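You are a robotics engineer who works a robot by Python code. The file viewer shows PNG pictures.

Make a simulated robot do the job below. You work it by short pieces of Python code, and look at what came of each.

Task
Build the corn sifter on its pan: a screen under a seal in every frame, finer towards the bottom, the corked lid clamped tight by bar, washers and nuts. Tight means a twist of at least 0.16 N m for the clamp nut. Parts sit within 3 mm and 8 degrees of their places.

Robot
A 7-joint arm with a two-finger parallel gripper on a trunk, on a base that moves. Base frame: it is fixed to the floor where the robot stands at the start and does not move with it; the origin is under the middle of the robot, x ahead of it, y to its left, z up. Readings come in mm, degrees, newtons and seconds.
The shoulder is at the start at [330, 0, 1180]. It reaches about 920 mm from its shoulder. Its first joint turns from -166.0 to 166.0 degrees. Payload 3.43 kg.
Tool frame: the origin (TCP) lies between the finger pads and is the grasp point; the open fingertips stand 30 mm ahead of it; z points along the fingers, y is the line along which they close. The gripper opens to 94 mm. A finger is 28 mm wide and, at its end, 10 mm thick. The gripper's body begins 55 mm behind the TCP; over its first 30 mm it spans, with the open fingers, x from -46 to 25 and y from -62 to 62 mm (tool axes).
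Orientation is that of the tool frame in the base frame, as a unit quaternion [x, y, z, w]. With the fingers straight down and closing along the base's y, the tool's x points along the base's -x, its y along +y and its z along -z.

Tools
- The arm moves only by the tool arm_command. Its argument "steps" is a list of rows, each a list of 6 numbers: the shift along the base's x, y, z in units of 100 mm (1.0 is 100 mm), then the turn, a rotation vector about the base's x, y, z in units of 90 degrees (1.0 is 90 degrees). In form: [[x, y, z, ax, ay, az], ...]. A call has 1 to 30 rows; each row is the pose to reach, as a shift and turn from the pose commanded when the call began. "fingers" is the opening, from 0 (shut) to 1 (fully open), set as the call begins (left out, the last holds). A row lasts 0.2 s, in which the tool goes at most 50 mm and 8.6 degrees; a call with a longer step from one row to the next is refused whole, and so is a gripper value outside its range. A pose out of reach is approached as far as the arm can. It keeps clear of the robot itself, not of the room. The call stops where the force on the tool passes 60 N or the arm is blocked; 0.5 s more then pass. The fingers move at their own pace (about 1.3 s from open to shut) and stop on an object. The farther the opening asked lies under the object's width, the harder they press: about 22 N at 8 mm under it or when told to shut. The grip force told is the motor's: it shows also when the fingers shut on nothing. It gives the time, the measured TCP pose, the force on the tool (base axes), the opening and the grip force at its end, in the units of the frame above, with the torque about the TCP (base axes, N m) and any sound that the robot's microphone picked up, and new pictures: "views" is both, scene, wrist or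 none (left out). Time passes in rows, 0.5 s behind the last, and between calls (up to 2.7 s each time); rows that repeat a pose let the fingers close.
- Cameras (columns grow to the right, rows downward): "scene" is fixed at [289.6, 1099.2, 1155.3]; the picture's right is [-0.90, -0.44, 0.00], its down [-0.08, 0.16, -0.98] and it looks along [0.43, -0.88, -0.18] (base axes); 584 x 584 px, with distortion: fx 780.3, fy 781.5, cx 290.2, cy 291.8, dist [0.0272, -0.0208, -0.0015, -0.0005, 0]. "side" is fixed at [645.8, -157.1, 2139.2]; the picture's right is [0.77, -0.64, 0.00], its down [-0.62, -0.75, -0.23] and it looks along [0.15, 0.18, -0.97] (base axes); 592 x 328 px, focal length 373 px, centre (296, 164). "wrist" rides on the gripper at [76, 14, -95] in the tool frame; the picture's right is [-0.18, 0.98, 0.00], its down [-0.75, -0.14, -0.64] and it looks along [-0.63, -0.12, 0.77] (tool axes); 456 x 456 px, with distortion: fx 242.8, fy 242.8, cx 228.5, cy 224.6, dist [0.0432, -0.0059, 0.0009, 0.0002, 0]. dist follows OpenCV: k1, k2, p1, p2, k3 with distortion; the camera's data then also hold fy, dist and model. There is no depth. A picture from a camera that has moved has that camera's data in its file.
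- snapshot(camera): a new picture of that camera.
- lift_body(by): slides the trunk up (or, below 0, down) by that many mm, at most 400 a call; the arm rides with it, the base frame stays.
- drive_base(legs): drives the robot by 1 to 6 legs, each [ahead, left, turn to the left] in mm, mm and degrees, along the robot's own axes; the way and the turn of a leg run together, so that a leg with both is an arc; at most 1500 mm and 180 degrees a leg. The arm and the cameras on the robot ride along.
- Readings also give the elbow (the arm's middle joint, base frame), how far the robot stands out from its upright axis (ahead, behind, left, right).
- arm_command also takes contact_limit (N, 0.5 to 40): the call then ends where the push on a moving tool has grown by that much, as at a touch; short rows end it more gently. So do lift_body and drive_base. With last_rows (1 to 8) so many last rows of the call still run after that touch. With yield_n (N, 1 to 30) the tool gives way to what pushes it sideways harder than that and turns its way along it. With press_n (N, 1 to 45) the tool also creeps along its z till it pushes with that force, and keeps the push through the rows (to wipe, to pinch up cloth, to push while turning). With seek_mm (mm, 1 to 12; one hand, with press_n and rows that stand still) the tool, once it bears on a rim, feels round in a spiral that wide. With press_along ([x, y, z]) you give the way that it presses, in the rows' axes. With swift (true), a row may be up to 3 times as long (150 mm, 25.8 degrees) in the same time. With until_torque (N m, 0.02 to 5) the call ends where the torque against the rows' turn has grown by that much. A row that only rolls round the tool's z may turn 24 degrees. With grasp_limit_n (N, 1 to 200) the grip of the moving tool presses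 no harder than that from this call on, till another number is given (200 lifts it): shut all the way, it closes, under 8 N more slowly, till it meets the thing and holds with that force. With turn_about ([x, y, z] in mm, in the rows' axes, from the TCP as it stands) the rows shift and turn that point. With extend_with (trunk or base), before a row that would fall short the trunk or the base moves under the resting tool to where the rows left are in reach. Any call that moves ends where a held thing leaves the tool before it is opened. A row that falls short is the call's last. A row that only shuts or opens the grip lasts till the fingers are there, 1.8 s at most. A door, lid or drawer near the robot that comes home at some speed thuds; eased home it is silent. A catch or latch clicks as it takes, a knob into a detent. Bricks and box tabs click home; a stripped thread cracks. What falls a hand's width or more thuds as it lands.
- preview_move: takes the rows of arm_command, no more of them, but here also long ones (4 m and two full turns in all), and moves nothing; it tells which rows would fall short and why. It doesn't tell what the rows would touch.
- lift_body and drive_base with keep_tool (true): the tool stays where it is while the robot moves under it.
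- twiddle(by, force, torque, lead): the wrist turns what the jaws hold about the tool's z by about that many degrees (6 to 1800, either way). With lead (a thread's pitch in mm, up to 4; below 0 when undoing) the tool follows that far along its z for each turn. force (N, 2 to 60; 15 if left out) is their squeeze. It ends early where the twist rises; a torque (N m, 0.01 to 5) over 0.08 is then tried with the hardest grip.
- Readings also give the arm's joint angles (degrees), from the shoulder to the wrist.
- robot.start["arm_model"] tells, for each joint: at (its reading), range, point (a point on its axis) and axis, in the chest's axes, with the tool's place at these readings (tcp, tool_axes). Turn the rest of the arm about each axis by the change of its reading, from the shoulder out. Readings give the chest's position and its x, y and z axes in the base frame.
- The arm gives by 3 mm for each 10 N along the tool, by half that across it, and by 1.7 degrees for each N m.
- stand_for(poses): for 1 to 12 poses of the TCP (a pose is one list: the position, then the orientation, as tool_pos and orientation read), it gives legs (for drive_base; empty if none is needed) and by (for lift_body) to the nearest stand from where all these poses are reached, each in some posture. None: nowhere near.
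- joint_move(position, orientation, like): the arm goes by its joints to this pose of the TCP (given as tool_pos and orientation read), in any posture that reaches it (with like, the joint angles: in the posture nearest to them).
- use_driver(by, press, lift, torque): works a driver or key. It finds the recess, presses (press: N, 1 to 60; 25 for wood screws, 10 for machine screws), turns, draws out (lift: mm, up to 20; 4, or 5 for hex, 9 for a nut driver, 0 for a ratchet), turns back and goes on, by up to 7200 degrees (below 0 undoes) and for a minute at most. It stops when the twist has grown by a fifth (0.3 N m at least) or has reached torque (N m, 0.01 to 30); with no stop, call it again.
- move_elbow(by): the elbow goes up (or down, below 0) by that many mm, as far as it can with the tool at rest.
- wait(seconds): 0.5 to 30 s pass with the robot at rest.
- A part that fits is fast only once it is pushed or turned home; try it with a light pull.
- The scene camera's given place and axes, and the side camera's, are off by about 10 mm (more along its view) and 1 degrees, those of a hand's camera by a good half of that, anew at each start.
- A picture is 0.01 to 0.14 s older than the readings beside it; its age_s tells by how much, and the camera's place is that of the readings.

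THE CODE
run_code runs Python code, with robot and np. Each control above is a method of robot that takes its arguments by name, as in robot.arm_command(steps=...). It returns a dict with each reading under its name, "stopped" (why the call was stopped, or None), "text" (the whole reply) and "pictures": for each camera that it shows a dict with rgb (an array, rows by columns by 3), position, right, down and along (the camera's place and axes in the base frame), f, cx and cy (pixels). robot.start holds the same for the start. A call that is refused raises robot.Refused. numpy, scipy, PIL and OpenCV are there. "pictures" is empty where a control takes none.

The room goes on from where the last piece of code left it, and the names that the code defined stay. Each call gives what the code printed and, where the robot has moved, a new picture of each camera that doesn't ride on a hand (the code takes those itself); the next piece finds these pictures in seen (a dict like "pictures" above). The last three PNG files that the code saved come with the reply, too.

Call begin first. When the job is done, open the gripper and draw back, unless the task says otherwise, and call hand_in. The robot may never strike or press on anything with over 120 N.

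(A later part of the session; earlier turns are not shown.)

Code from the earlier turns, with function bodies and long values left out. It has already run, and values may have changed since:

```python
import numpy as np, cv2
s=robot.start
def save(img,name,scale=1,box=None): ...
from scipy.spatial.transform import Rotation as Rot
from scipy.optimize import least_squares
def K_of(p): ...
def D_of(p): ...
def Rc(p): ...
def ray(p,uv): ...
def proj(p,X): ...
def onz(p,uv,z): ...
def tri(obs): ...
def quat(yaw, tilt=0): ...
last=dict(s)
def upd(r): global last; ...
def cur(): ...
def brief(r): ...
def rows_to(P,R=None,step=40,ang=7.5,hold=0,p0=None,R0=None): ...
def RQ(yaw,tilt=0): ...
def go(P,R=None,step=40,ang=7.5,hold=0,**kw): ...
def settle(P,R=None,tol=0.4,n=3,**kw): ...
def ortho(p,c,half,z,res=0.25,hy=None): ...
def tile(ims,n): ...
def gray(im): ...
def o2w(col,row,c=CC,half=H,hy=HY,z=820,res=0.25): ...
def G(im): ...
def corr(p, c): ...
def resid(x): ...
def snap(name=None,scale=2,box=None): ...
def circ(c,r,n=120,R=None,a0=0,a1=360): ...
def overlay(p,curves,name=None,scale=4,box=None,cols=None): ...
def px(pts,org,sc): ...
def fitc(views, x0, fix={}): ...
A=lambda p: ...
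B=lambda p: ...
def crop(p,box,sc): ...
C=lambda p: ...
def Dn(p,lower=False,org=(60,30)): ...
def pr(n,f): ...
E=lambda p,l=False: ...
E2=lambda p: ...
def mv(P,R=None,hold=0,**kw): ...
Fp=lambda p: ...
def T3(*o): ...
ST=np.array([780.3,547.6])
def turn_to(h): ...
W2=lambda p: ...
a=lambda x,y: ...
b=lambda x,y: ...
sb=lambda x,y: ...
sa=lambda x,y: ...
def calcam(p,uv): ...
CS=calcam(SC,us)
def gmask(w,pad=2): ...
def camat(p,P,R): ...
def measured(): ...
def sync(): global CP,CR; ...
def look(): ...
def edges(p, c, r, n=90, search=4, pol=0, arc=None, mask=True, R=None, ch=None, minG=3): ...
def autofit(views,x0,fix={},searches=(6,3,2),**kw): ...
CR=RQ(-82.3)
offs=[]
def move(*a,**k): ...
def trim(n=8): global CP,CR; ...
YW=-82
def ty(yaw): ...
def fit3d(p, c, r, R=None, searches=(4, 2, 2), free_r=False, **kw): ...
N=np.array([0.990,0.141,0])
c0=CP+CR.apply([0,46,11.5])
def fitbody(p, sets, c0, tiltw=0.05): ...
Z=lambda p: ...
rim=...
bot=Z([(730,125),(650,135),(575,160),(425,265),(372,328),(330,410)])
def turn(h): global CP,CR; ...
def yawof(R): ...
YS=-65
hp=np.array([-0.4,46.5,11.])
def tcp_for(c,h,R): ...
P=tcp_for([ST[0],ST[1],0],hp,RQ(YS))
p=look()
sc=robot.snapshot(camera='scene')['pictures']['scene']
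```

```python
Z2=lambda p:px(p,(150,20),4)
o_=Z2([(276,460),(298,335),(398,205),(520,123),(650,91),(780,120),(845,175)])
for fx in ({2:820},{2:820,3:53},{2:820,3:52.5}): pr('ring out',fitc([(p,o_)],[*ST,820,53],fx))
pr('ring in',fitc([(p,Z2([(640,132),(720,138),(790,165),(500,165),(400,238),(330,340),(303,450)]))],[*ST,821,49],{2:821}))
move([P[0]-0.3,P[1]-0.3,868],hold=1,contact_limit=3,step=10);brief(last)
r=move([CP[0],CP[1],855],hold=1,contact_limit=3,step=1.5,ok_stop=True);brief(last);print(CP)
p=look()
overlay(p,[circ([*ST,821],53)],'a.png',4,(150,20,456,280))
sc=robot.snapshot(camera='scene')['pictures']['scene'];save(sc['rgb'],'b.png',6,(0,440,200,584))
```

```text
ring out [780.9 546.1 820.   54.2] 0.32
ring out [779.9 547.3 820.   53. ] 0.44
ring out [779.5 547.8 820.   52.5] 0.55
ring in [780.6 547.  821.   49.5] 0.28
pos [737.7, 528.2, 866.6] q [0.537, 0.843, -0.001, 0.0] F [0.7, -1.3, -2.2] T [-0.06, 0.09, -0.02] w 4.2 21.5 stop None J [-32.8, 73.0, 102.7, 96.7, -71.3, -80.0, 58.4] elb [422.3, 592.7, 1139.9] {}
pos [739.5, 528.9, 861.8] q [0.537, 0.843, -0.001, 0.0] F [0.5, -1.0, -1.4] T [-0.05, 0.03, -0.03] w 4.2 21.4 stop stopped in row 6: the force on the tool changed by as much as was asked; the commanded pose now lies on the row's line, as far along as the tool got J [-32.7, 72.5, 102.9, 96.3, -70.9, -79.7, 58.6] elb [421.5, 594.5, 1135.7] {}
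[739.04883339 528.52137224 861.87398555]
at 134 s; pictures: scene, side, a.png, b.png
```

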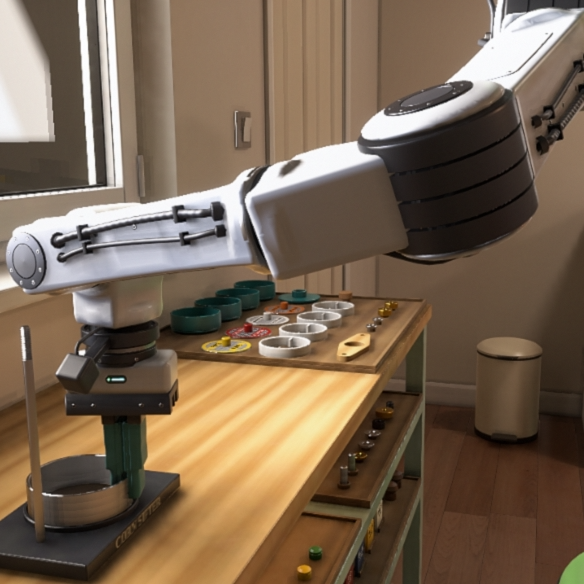

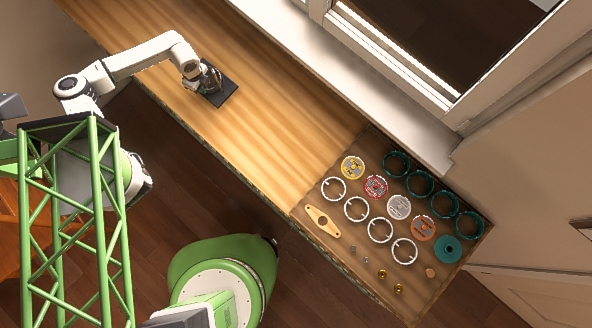

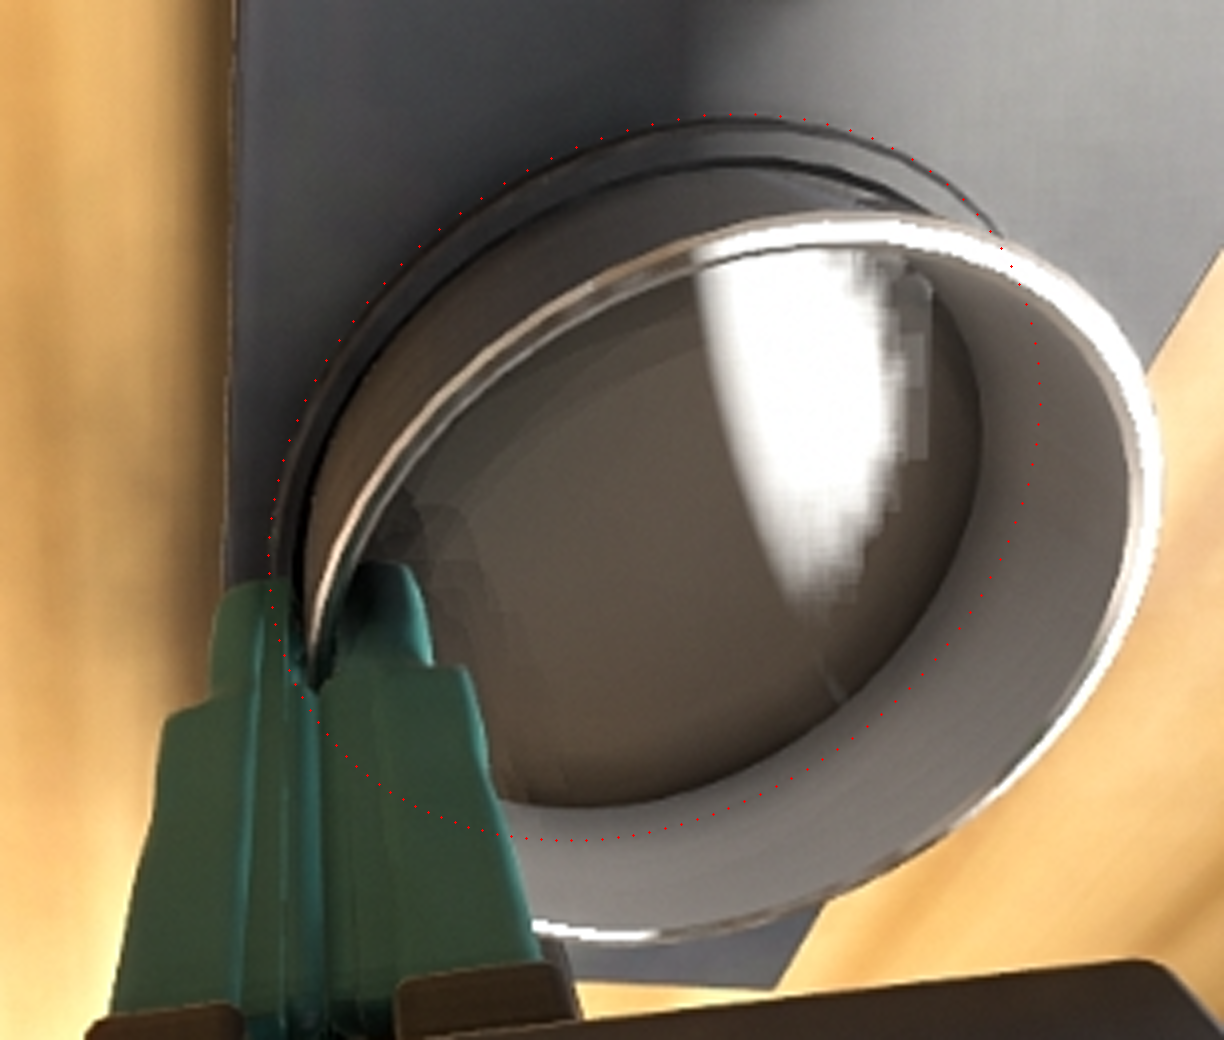

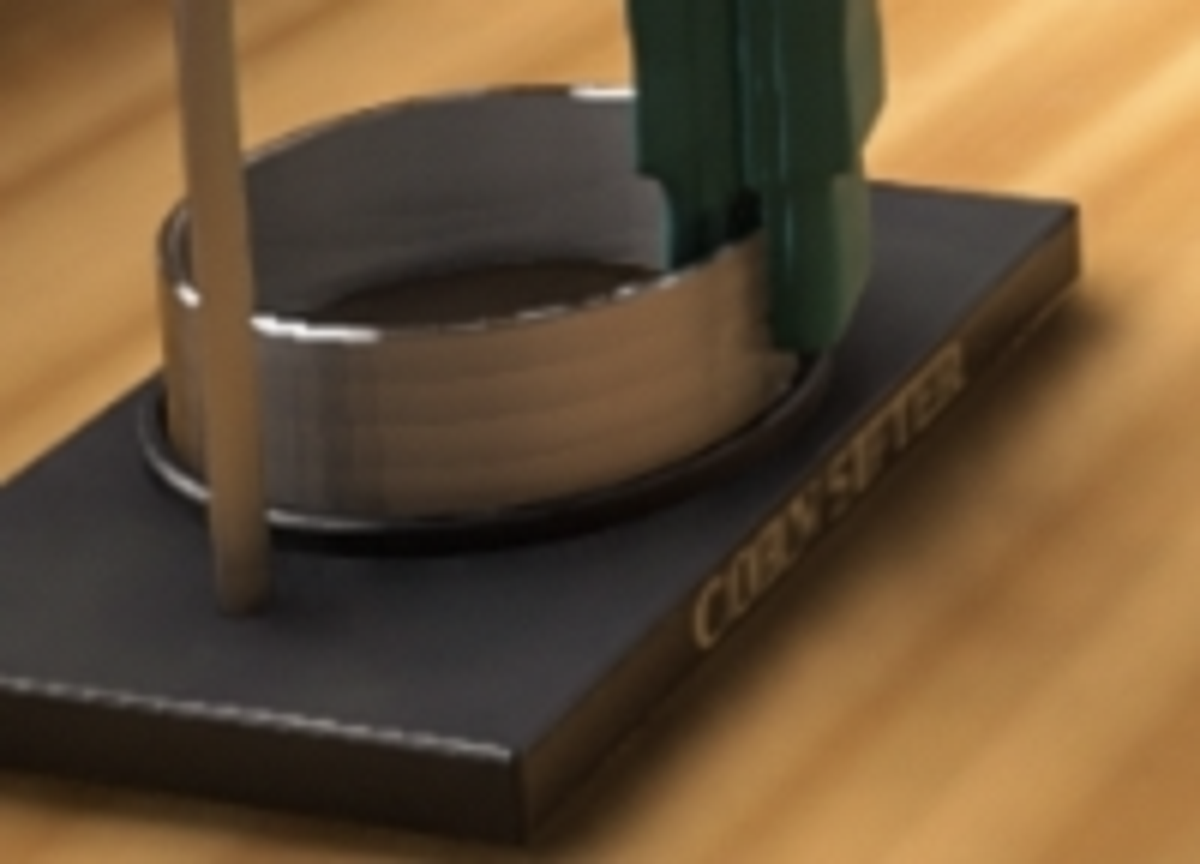

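```python
def move(P=None,R=None,d=None,hold=1,step=40,ang=7.5,check=True,quiet=False,ok_stop=False,**kw):
    global CP,CR
    if d is not None:P=CP+np.array(d,float)
    if P is None:P=CP
    if R is None:R=CR
    P=np.array(P,float)
    rows=rows_to(P,R,step,ang,hold,CP,CR)
    if check and (np.linalg.norm(P-CP)>15 or (R*CR.inv()).magnitude()>0.1):
        t=robot.preview_move(steps=rows[:len(rows)-hold])['text']
        if not t.startswith('every row'): print('PREVIEW',t);raise Exception('not reachable')
    r=upd(robot.arm_command(steps=rows,**kw))
    if r['stopped']:
        if "lies on the row's line" in r['stopped'] and (R*CR.inv()).magnitude()<0.01 and np.linalg.norm(P-CP)>0.1:
            m,_=measured();u=(P-CP)/np.linalg.norm(P-CP);CP=CP+u*((m-CP)@u);CR=R
        else:
            sync();offs.clear()
        if not ok_stop: print('STOP',r['stopped']);brief(r);raise Exception('stopped')
    else:
        CP,CR=P,R
        e=np.array(r['tool_pos'])-P
        if np.linalg.norm(e)>4 and not quiet: print('off by',e.round(1))
        if np.linalg.norm(r['force'])<2.5:
            offs.append(np.r_[e,(Rot.from_quat(r['orientation'])*CR.inv()).as_rotvec(degrees=True)])
    return r
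CP=np.array([P[0]-0.3,P[1]-0.3,861.85]);CR=RQ(YS)
def ft(r=None):
    r=r or last
    print('cmd',CP.round(1),'pos',r['tool_pos'],'F',r['force'],'T',r['ft_torque'],'w',r['grip_width'],r['stopped'] and r['stopped'][:40],[ (k,v) for k,v in r.items() if k not in KN])
KN=set(s.keys())|{"joints allow a turn about the tool's z of"}
for i in range(3):
    r=move(d=(0,0,-0.8),hold=4);ft()
print(r['text'])
```

```text
cmd [737.7 528.  861. ] pos [737.9, 529.8, 861.6] F [2.3, -2.3, 0.7] T [-0.04, -0.04, -0.1] w 4.2 None [('mean force', [2.09, -1.34, 0.29])]
cmd [737.7 528.  860.3] pos [738.0, 529.7, 861.6] F [0.6, -2.9, 2.0] T [0.06, 0.04, -0.07] w 4.2 None [('mean force', [1.45, -2.66, 3.0])]
cmd [737.7 528.  859.5] pos [738.0, 529.8, 861.6] F [1.2, -2.7, 3.7] T [0.0, 0.0, -0.11] w 4.2 None [('mean force', [1.38, -3.04, 3.24])]
time: 137.1
tool_pos: [738.0, 529.8, 861.6]
orientation: [0.539, 0.842, 0.001, 0.0]
force: [1.2, -2.7, 3.7]
mean force: [1.38, -3.04, 3.24]
ft_torque: [0.0, 0.0, -0.11]
grip_width: 4.2
grip_force: 21.5
joint angles: [-32.8, 72.4, 103.0, 96.4, -70.8, -79.6, 58.8]
elbow: [422.6, 592.9, 1137.7]
joints allow a turn about the tool's z of: [110.0, -250.0]
trunk travel left (down, up): [-453.0, 157.0]
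robot x, y, heading: [247.1, -48.7, 61.0]
stands out: [849.0, 450.0, 348.0, 300.0]
chest position: [408.8, 240.1, 1257.8]
chest axes: [[0.4857, 0.8741, -0.0001], [-0.8741, 0.4857, 0.0], [0.0001, 0.0001, 1.0]]
at 137 s; pictures: scene, side
```

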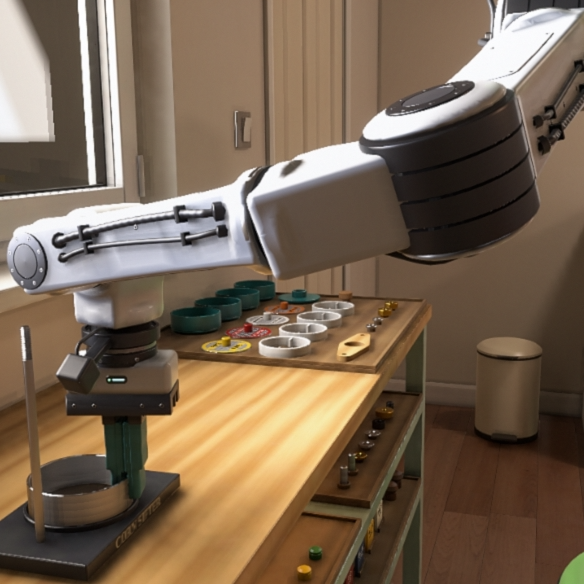

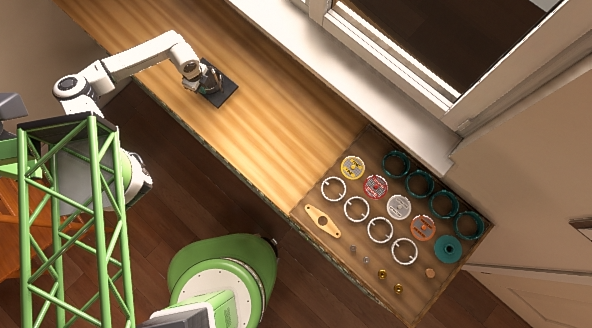

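```python
r=move(d=(0.4,-0.9,0),hold=4);ft()
r=move(d=(0,0,-0.8),hold=4);ft()
p=look()
overlay(p,[circ([*ST,821],53)],'a.png',4,(150,20,456,280))
sc=robot.snapshot(camera='scene')['pictures']['scene'];save(sc['rgb'],'b.png',6,(0,440,200,584))
```

```text
cmd [738.1 527.1 859.5] pos [738.1, 529.7, 861.6] F [0.1, -1.5, 2.8] T [0.03, -0.02, -0.12] w 4.2 None [('mean force', [0.09, -1.29, 3.37])]
cmd [738.1 527.1 858.7] pos [738.2, 529.7, 861.6] F [-0.4, -1.6, 5.2] T [0.0, 0.01, -0.07] w 4.2 None [('mean force', [-0.67, -1.03, 5.9])]
at 139 s; pictures: scene, side, a.png, b.png
```

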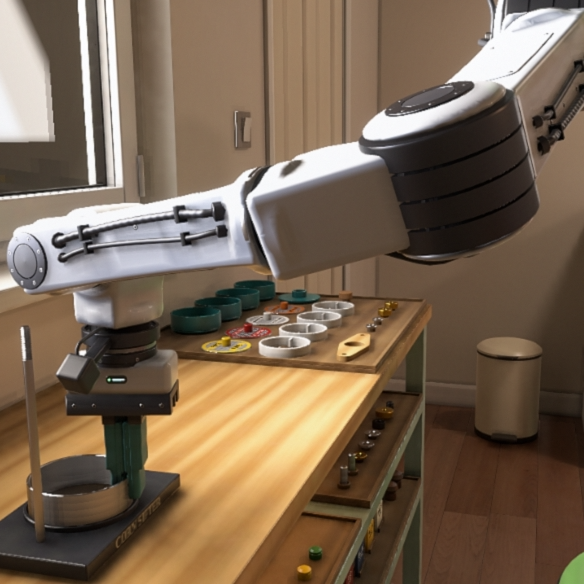

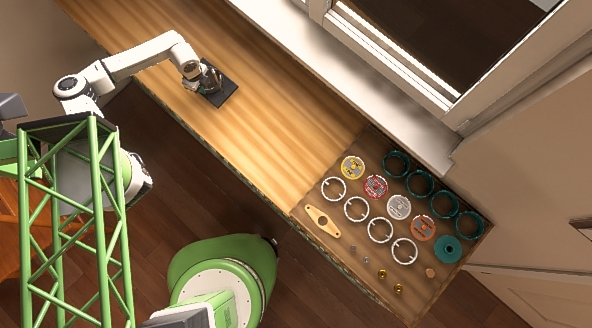

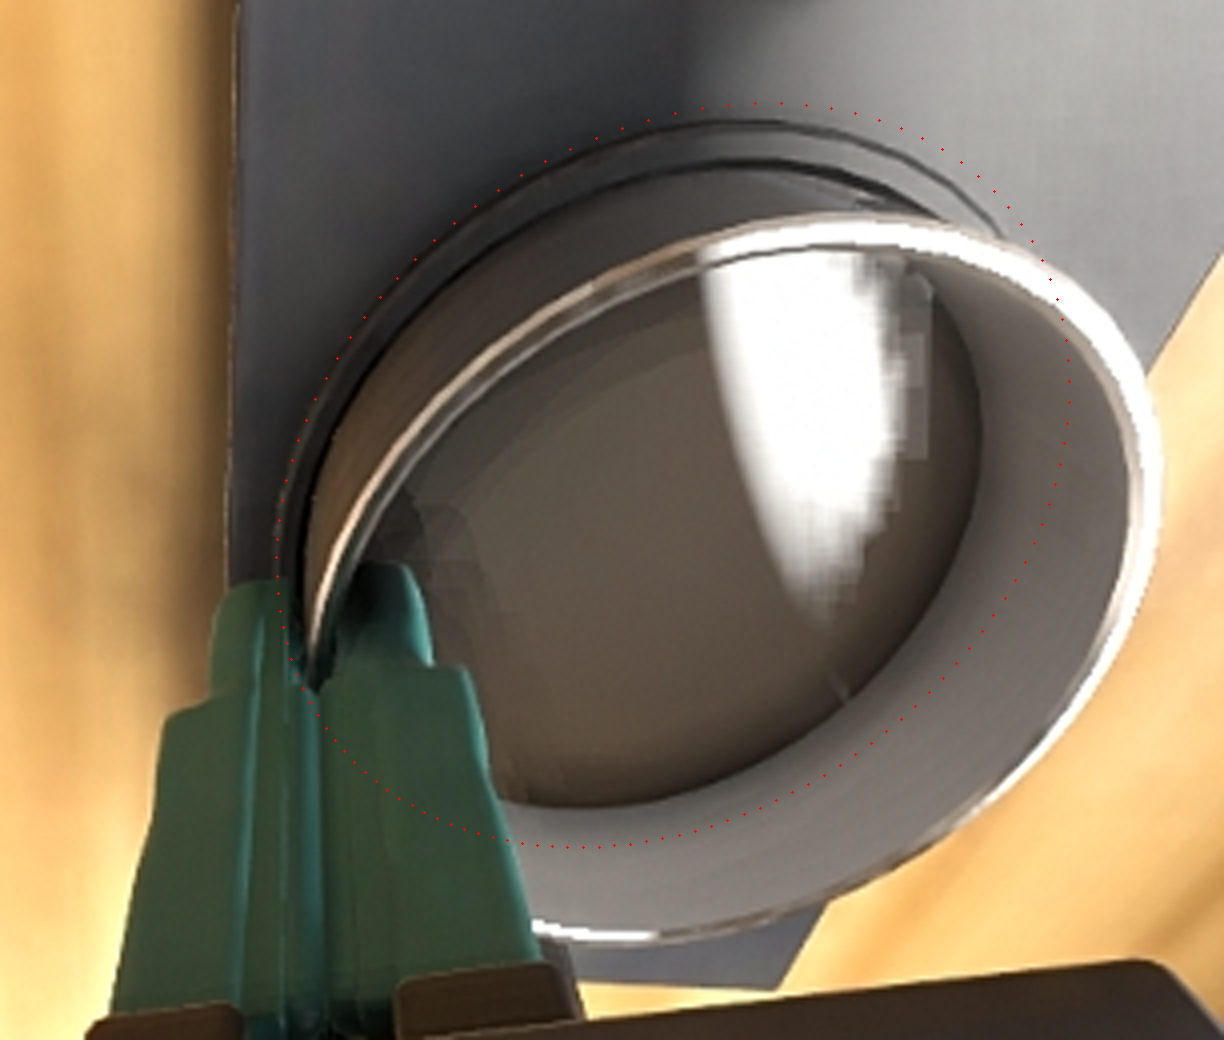

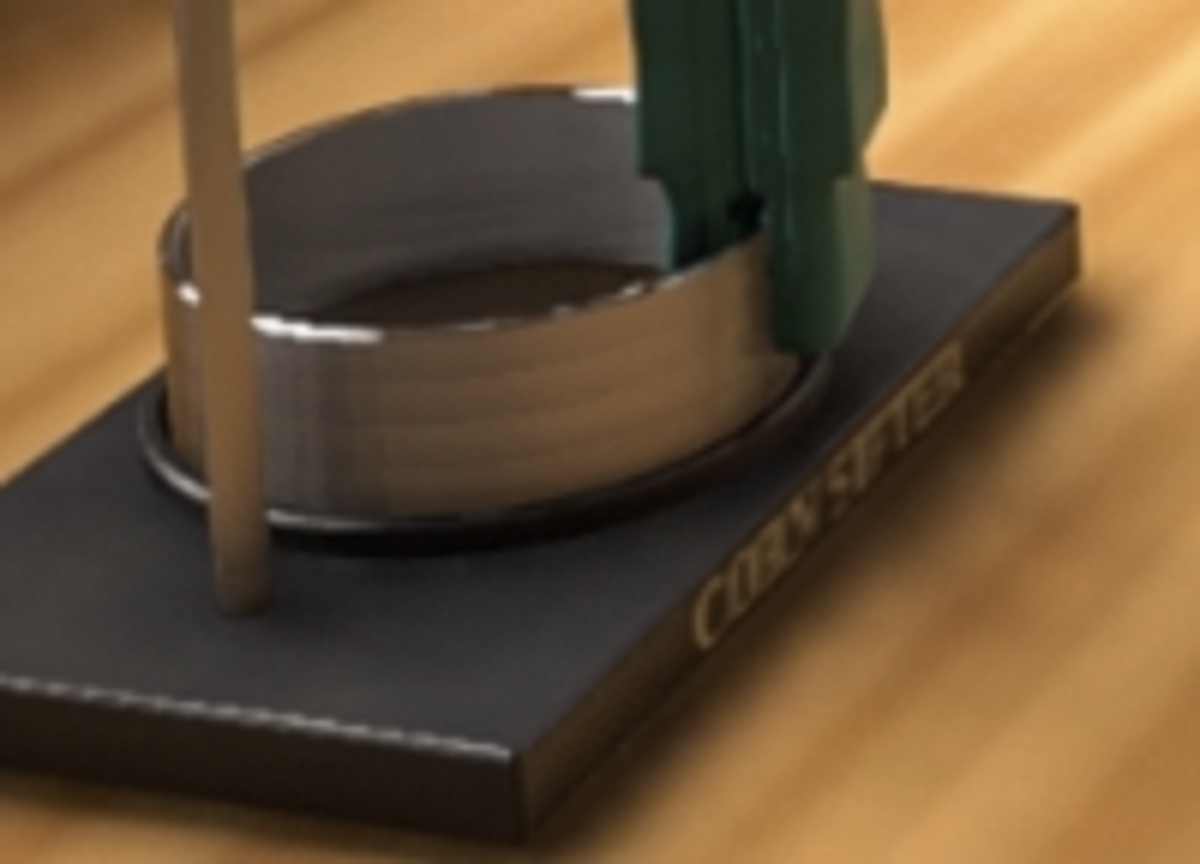

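```python
move([738.0,528.2,861.5],hold=2);ft()
move(fingers=0.17,hold=5);ft()
move(d=(0,0,30),step=10,hold=2,contact_limit=3)
p1=look()
move(d=(0,0,30),hold=2)
p2=look()
sc=robot.snapshot(camera='scene')['pictures']['scene']
overlay(p1,[circ([*ST,850.5],48)],'a.png',4,(150,20,456,280))
overlay(corr(sc,CS),[circ([*ST,850.5],48)],'b.png',6,(0,440,200,584))
```

```text
cmd [738.  528.2 861.5] pos [738.1, 529.9, 861.8] F [1.0, -2.8, -0.5] T [-0.14, 0.0, -0.09] w 4.2 None [('mean force', [1.21, -2.66, -0.81])]
cmd [738.  528.2 861.5] pos [738.8, 529.5, 861.8] F [-0.2, 0.3, -0.3] T [0.01, 0.02, 0.02] w 16.5 None [('mean force', [0.41, -0.64, -0.22])]
at 144 s; pictures: scene, side, a.png, b.png
```

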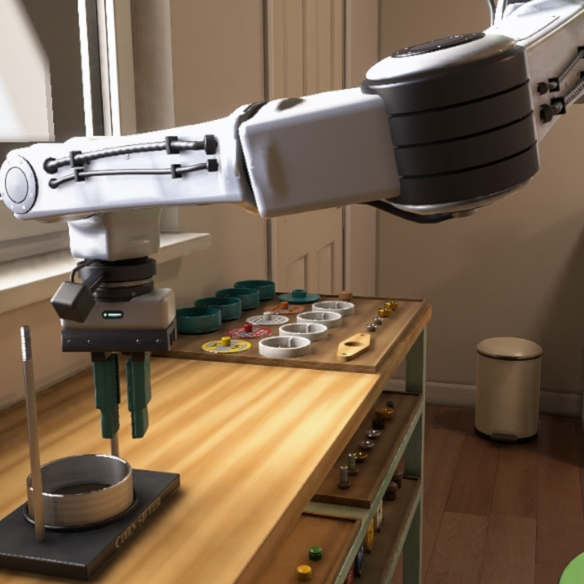

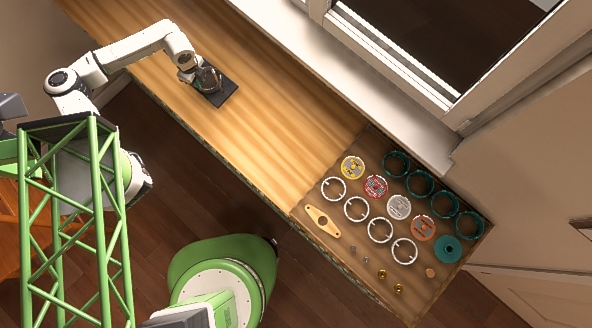

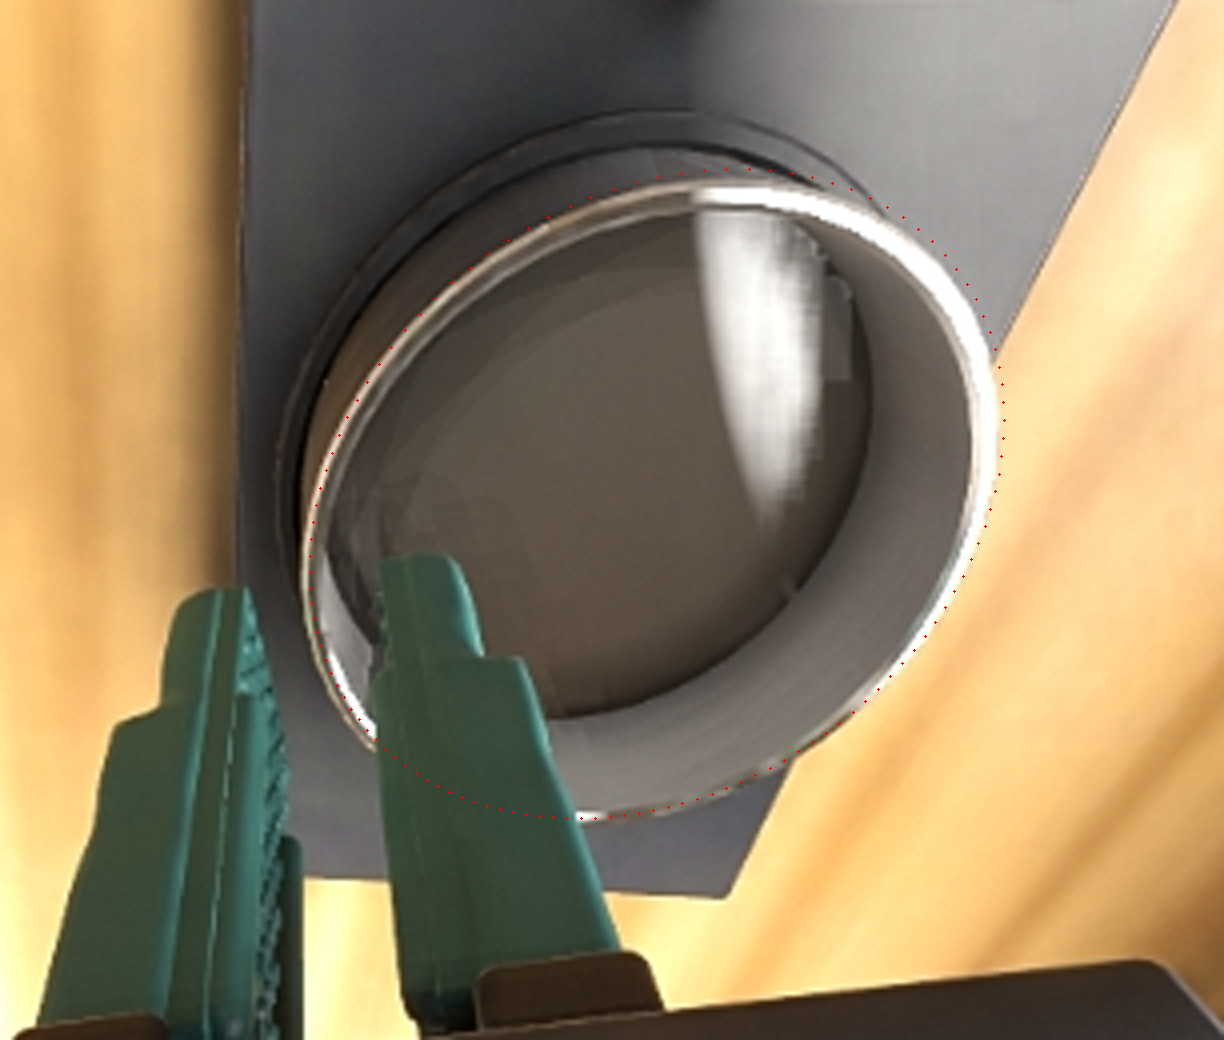

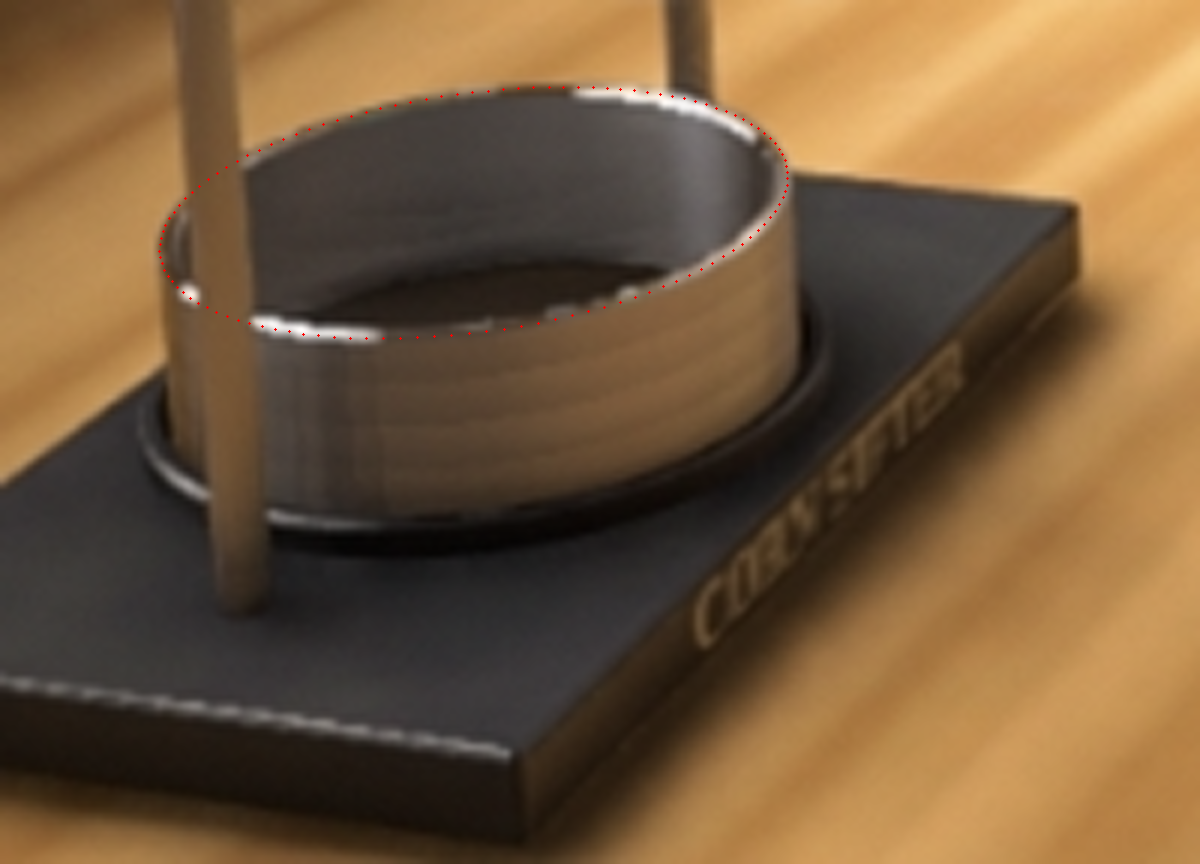

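```python
f=fitbody(p1,[(Z2([(998,440),(965,580),(880,693),(750,782),(600,826),(330,690),(302,580),(345,410),(450,288),(600,200),(740,180),(870,213),(960,295)]),0,48)],[*ST,850]);print(f)
def to_tray(h=0,yaw=-22):
    move([CP[0],CP[1],1100],hold=0)
    move([705,470,1100],RQ(yaw),hold=0)
    turn(h)
def settle_trim(P,R,**kw):
    P=np.array(P,float)
    move(P+[0,0,12],R,hold=1,**kw)
    for dz in (8,4): move(P+[0,0,dz],hold=0)
    o=trim(4);move(P,R,hold=2);return o
to_tray(0)
FR=[np.array([1096.,-151,844.5]),np.array([1110.5,-258,844.5]),np.array([1125,-365.4,844.5]),np.array([1140,-472,844.5])]
g=FR[0]-46*ty(YW)
move([g[0]-40,g[1]-6,920],RQ(YW),fingers=0.25,hold=0)
print(settle_trim([g[0]-5,g[1],888],RQ(YW)))
p=look()
def bodyedges(p,c,R,model,sr):
    v=R.inv().apply(np.array(p['position'])-c);a=np.degrees(np.arctan2(v[1],v[0]));sets=[]
    for dz,r,ch,mid,half in model:
        uv=edges(p,c+R.apply([0,0,dz]),r,n=int(half/2.2)+4,search=sr,arc=(a+mid-half,a+mid+half),ch=ch,R=R,minG=1.5)
        if len(uv): sets.append((uv,dz,r))
    return sets
def fitmodel(p,c,model,tiltw=0.05,searches=(6,3,2),name=None,fixz=None,sc=4):
    c=np.array(c,float);R=Rot.identity();o=np.array(p['position'])
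    for sr in searches:
        sets=bodyedges(p,c,R,model,sr)
        def f(y):
            n=Rot.from_rotvec([y[3],y[4],0],degrees=True).apply([0,0,1]);out=[]
            for uv,dz,r in sets:
                d=ray(p,uv);cc=y[:3]+n*dz;t=((cc-o)@n)/(d@n)
                out.append(np.linalg.norm(o+d*t[:,None]-cc,axis=1)-r)
            return np.r_[np.concatenate(out),y[3:5]*tiltw,0 if fixz is None else 30*(y[2]-fixz)]
        s_=least_squares(f,np.r_[c,R.as_rotvec(degrees=True)[:2]],loss='soft_l1',f_scale=0.2)
        c=s_.x[:3];R=Rot.from_rotvec([*s_.x[3:5],0],degrees=True)
    i=0;rs=[]
    for uv,dz,r in sets: rs.append((len(uv),round(float(np.median(s_.fun[i:i+len(uv)])),2),round(float(np.median(np.abs(s_.fun[i:i+len(uv)]))),2)));i+=len(uv)
    if name: overlay(p,[circ(c+R.apply([0,0,dz]),r,R=R) for dz,r,*_ in model],name,sc)
    return c.round(2),s_.x[3:5].round(2),rs
OUT=(1,-1,0);IN=(-1,1,0)
FM=[(0,48,OUT,180,75),(-29,48,OUT,0,55),(0,45,IN,0,45),(-28,39,IN,180,60)]
print(fitmodel(p,FR[0],FM,tiltw=30,name='a.png'))
```

```text
(array([779.40293082, 546.45612094, 851.5658869 ]), array([ 0.23073787, -0.87154264]), np.float64(0.1346656617129362))
off by [-1.8 -3.8 -0.2]
[ 0.35 -2.42  0.02  0.04  0.    0.21]
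(array([1097.71, -151.94,  843.83]), array([0., 0.]), [(26, 0.1, 0.1), (28, 0.04, 0.08), (24, -0.08, 0.09), (11, -2.01, 2.01)])
at 156 s; pictures: scene, side, a.png
```

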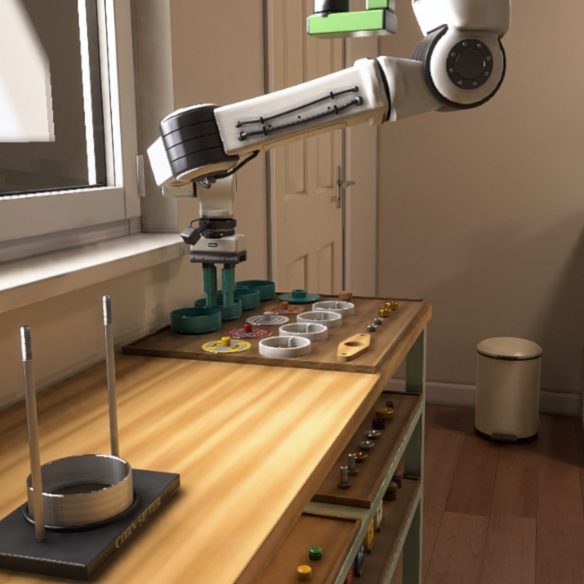

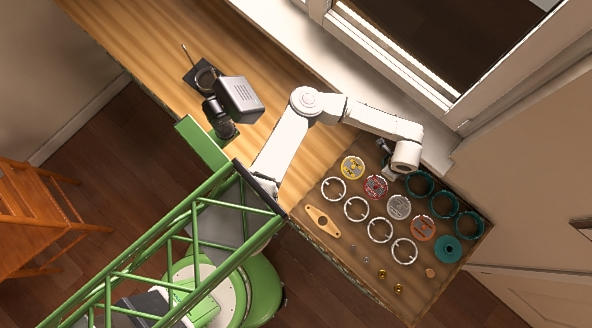

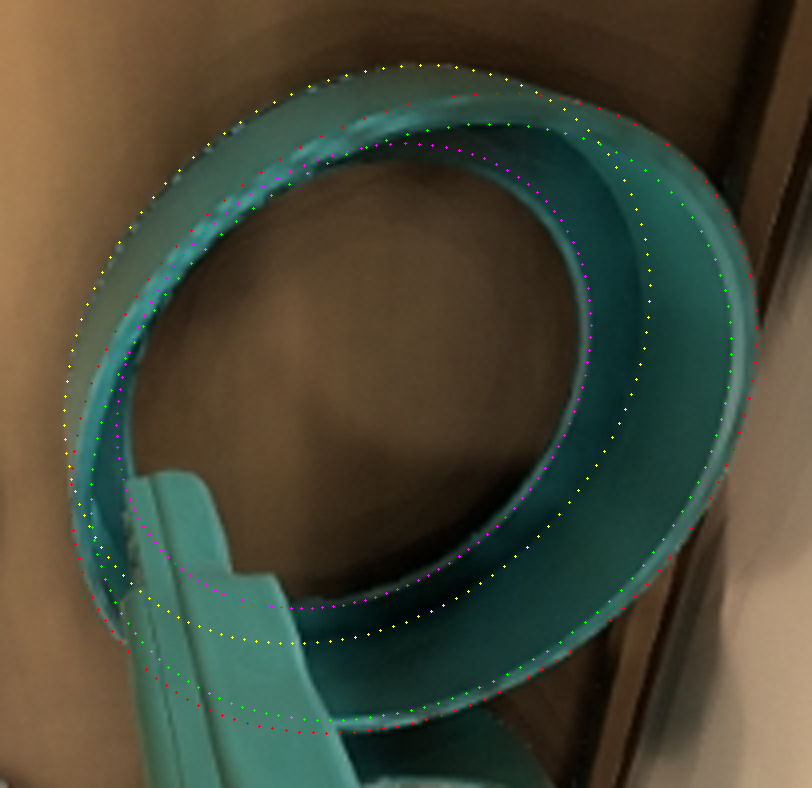

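```python
FM=[(0,48,OUT,180,75),(-29,48,OUT,0,55),(0,45,IN,0,45),(-28,37,IN,180,60)]
def grab_frame(c):
    g=np.array(c)-45.8*ty(YW)
    move([g[0],g[1],880],hold=0,contact_limit=5)
    move([g[0],g[1],c[2]+10],hold=2,contact_limit=4,step=10)
    f=fitmodel(look(),c,FM,tiltw=30,searches=(4,2,2));print('down',f)
    g=f[0]-45.8*ty(YW)
    if np.linalg.norm(g[:2]-CP[:2])>3: raise Exception('fit far off')
    move([g[0],g[1],CP[2]],hold=1)
    move(fingers=0,hold=6);ft()
    if not 2.5<last['grip_width']<7: raise Exception('grip')
    h=CR.inv().apply(f[0]-CP)
    move(d=(0,0,8),step=4,hold=0)
    move(d=-10*N+[0,0,25],step=10,hold=0)
    move(d=-80*N+[0,0,15],step=25,hold=0)
    move(d=-20*N+[0,0,50],hold=3);ft()
    p=look();f=fitmodel(p,CP+CR.apply(h),FM,searches=(4,2,2),name='a.png');print('held',f,h.round(2),CR.inv().apply(f[0]-CP).round(2))
    return CR.inv().apply(f[0]-CP),CR.inv().apply([*f[1],0])
hf,ht=grab_frame([1097.7,-151.9,843.8])
```

```text
down (array([1098.15, -152.45,  843.73]), array([0., 0.]), [(23, 0.09, 0.12), (28, 0.01, 0.05), (24, -0.08, 0.1), (20, -0.2, 0.22)])
cmd [1052.8 -158.8  853.8] pos [1052.8, -158.3, 853.5] F [-0.9, -0.5, -0.2] T [-0.03, 0.03, -0.02] w 4.3 None [('mean force', [-0.09, -0.09, 0.22])]
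cmd [ 943.9 -174.3  951.8] pos [942.7, -172.1, 951.4] F [0.8, -0.5, -1.3] T [0.01, 0.02, 0.0] w 4.3 None [('mean force', [-0.18, -0.04, -0.51])]
held (array([ 989.66, -168.1 ,  942.96]), array([ 0.08, -0.06]), [(30, 0.04, 0.12), (27, -0.08, 0.14), (18, 0.04, 0.1), (25, -0.49, 0.51)]) [ 0.   45.8  10.07] [-0.2  46.19  8.84]
at 165 s; pictures: scene, side, a.png
```

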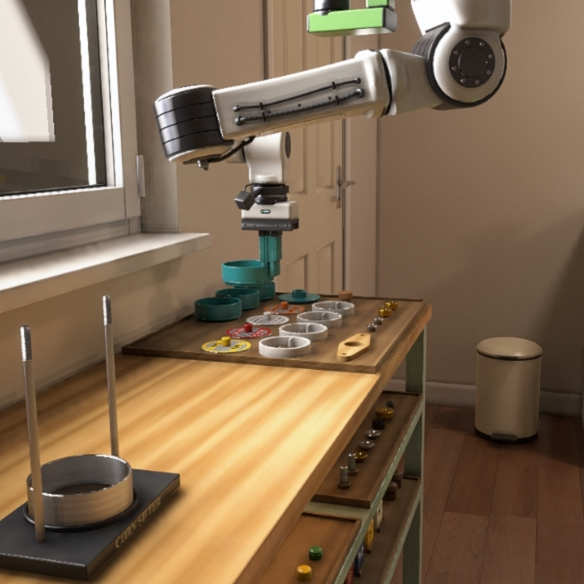

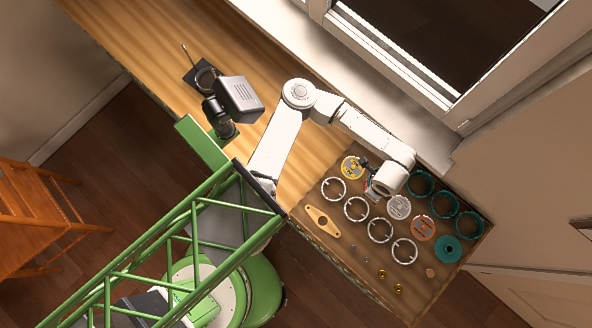

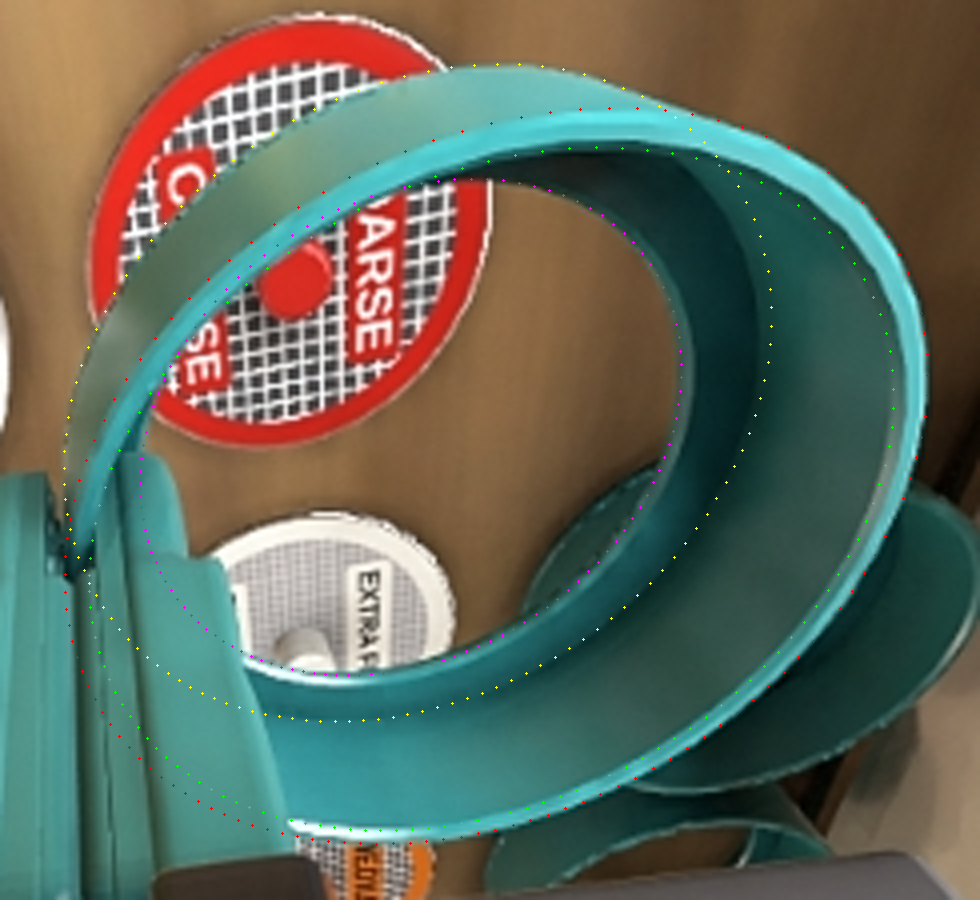

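```python
def to_stand():
    move([920,-170,1100],hold=0)
    turn(60)
def hover(h,zpart,yaw,c=None):
    c=ST if c is None else c
    R=RQ(yaw);P=np.array([c[0],c[1],zpart])-R.apply(h)
    move([P[0],P[1],1095],R,hold=0)
    for z in (1085,1075,1070): move([P[0],P[1],max(z,P[2])],hold=0)
    o=trim(4)
    move([P[0],P[1],max(1065,P[2])],R,hold=0)
    move(P,hold=2,contact_limit=4);return o
to_stand()
print(hover(hf,851+29+45,YS))
p=look()
overlay(p,[circ([*ST,851],48),circ([*ST,821],53)],'a.png',4,(150,0,456,260))
sc=robot.snapshot(camera='scene')['pictures']['scene']
overlay(corr(sc,CS),[circ([*ST,850.5],48),circ([*ST,851+74],48)],'b.png',5,(0,340,200,584))
```

```text
[-1.01  0.39  1.62 -0.15 -0.28  0.07]
at 181 s; pictures: scene, side, a.png, b.png
```

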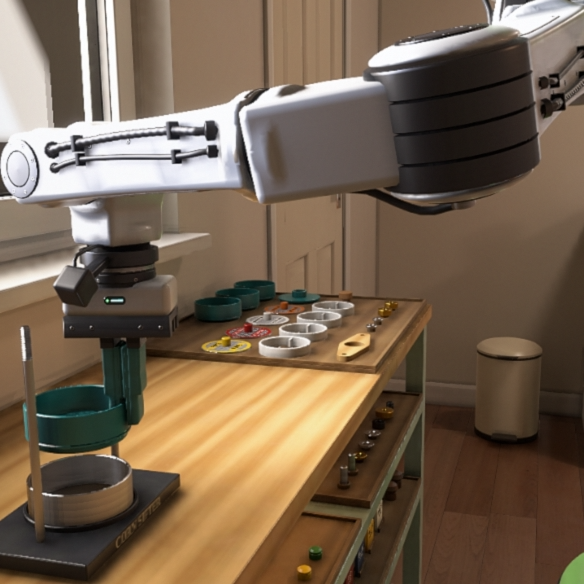

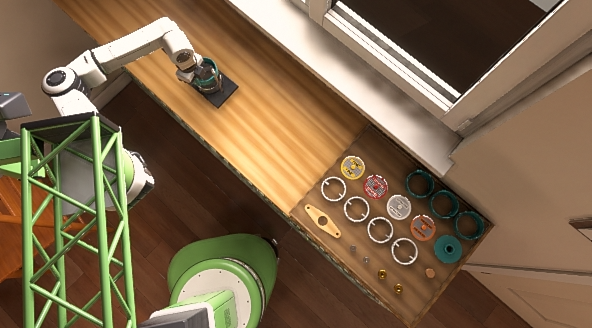

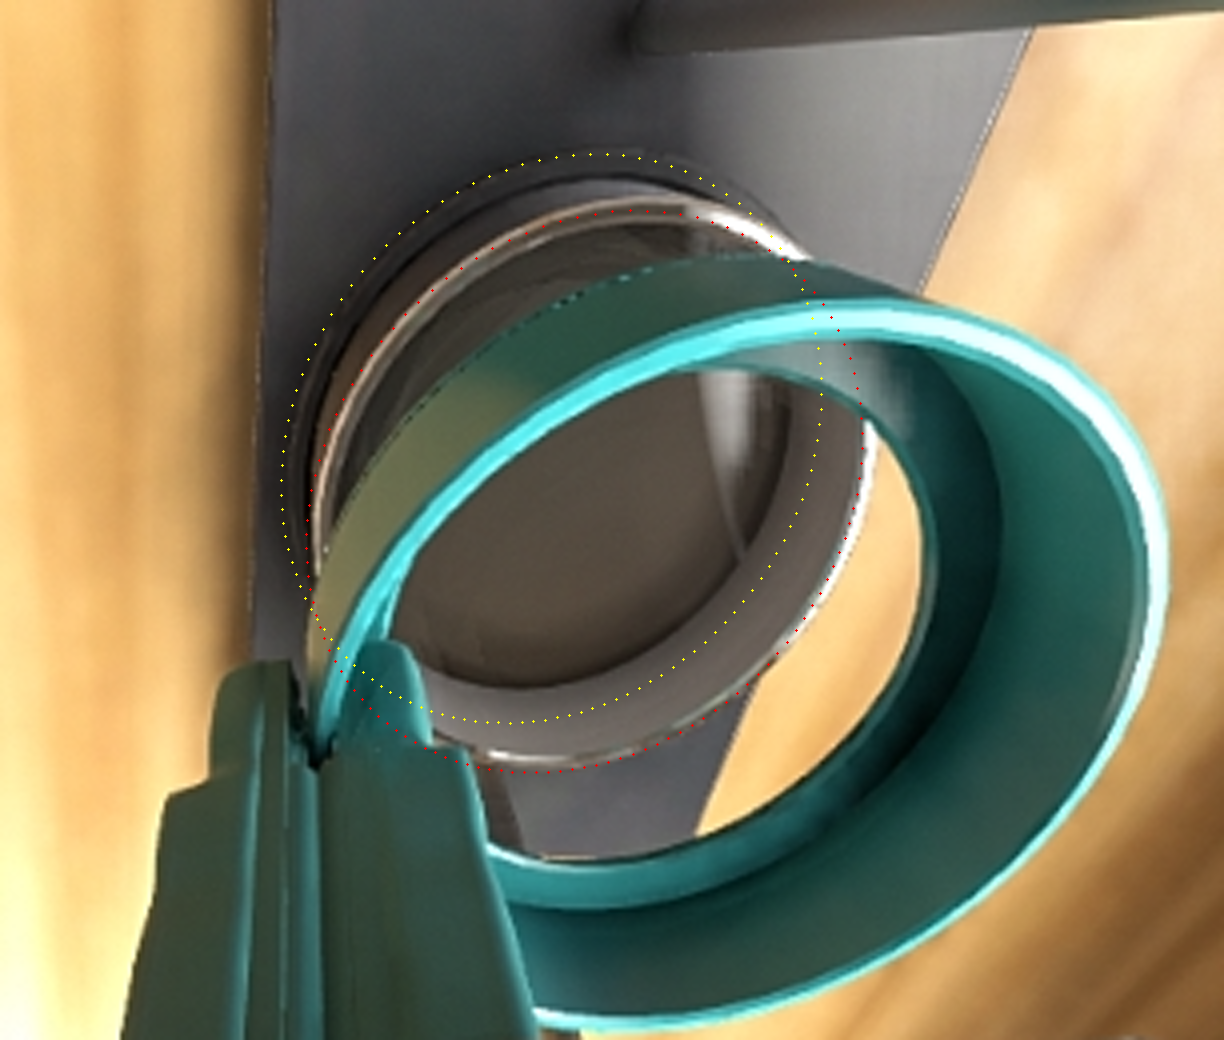

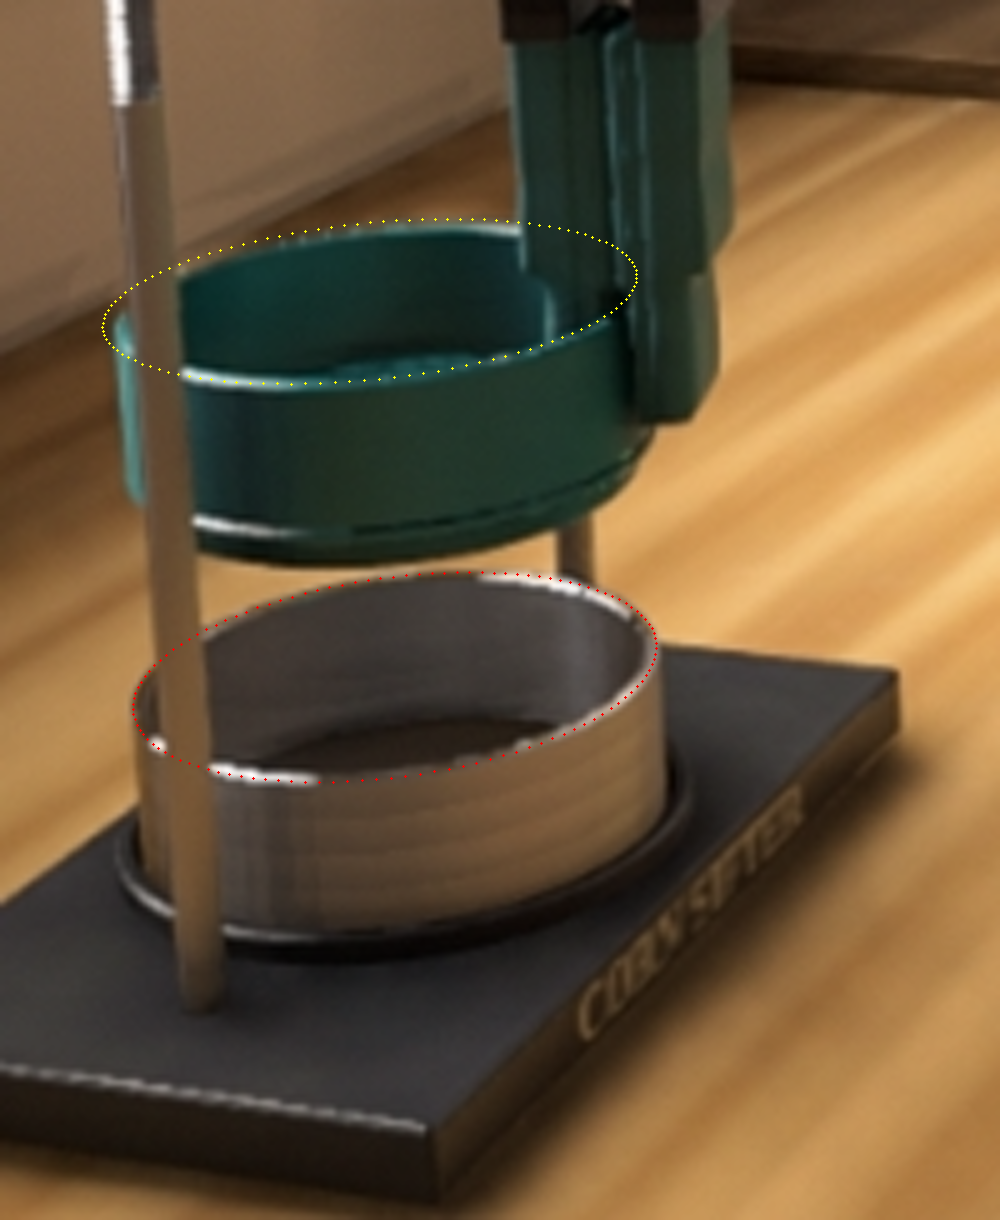

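```python
Z3=lambda p:px(p,(150,0),4)
f=fitbody(p,[(Z3([(312,520),(345,385),(450,262),(560,210),(660,196),(760,225),(800,255),(877,440),(850,560),(780,655),(680,732),(570,767),(480,762)]),0,48)],[*ST,851],tiltw=30);print('pan',f)
g=fitmodel(p,CP+CR.apply(hf),FM,searches=(3,2,2));print('frame',g,CR.inv().apply(g[0]-CP));ft()
d=f[0]-(CP+CR.apply(hf));print(d)
move(d=(d[0],d[1],-25),hold=2,step=10,contact_limit=3);ft()
p=look()
overlay(p,[circ(f[0],48)],'a.png',4,(150,0,456,260))
sc=robot.snapshot(camera='scene')['pictures']['scene']
overlay(corr(sc,CS),[circ([*ST,850.5],48),circ([*ST,851+49],48)],'b.png',5,(0,340,200,584))
panc=f[0]
```

```text
pan (array([780.54712302, 549.55239955, 852.55850506]), array([ 7.05570733e-05, -1.20579037e-04]), np.float64(0.2630000926292022))
frame (array([780.14, 547.45, 925.59]), array([0.29, 0.78]), [(30, 0.11, 0.18), (24, -0.14, 0.16), (19, 0.13, 0.18), (29, -0.25, 0.28)]) [-0.26402575 45.97812369  8.25      ]
cmd [738.4 528.3 933.8] pos [736.8, 525.6, 933.0] F [-0.9, 1.0, -1.2] T [-0.05, 0.04, -0.01] w 4.3 None [('mean force', [0.12, -0.02, -1.0])]
[  0.24712302   1.95239955 -72.44149494]
cmd [738.6 530.2 908.8] pos [738.7, 529.8, 908.5] F [-0.7, 0.2, -0.4] T [-0.02, 0.03, 0.0] w 4.3 None [('mean force', [-0.1, 0.14, -0.75])]
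at 183 s; pictures: scene, side, a.png, b.png
```

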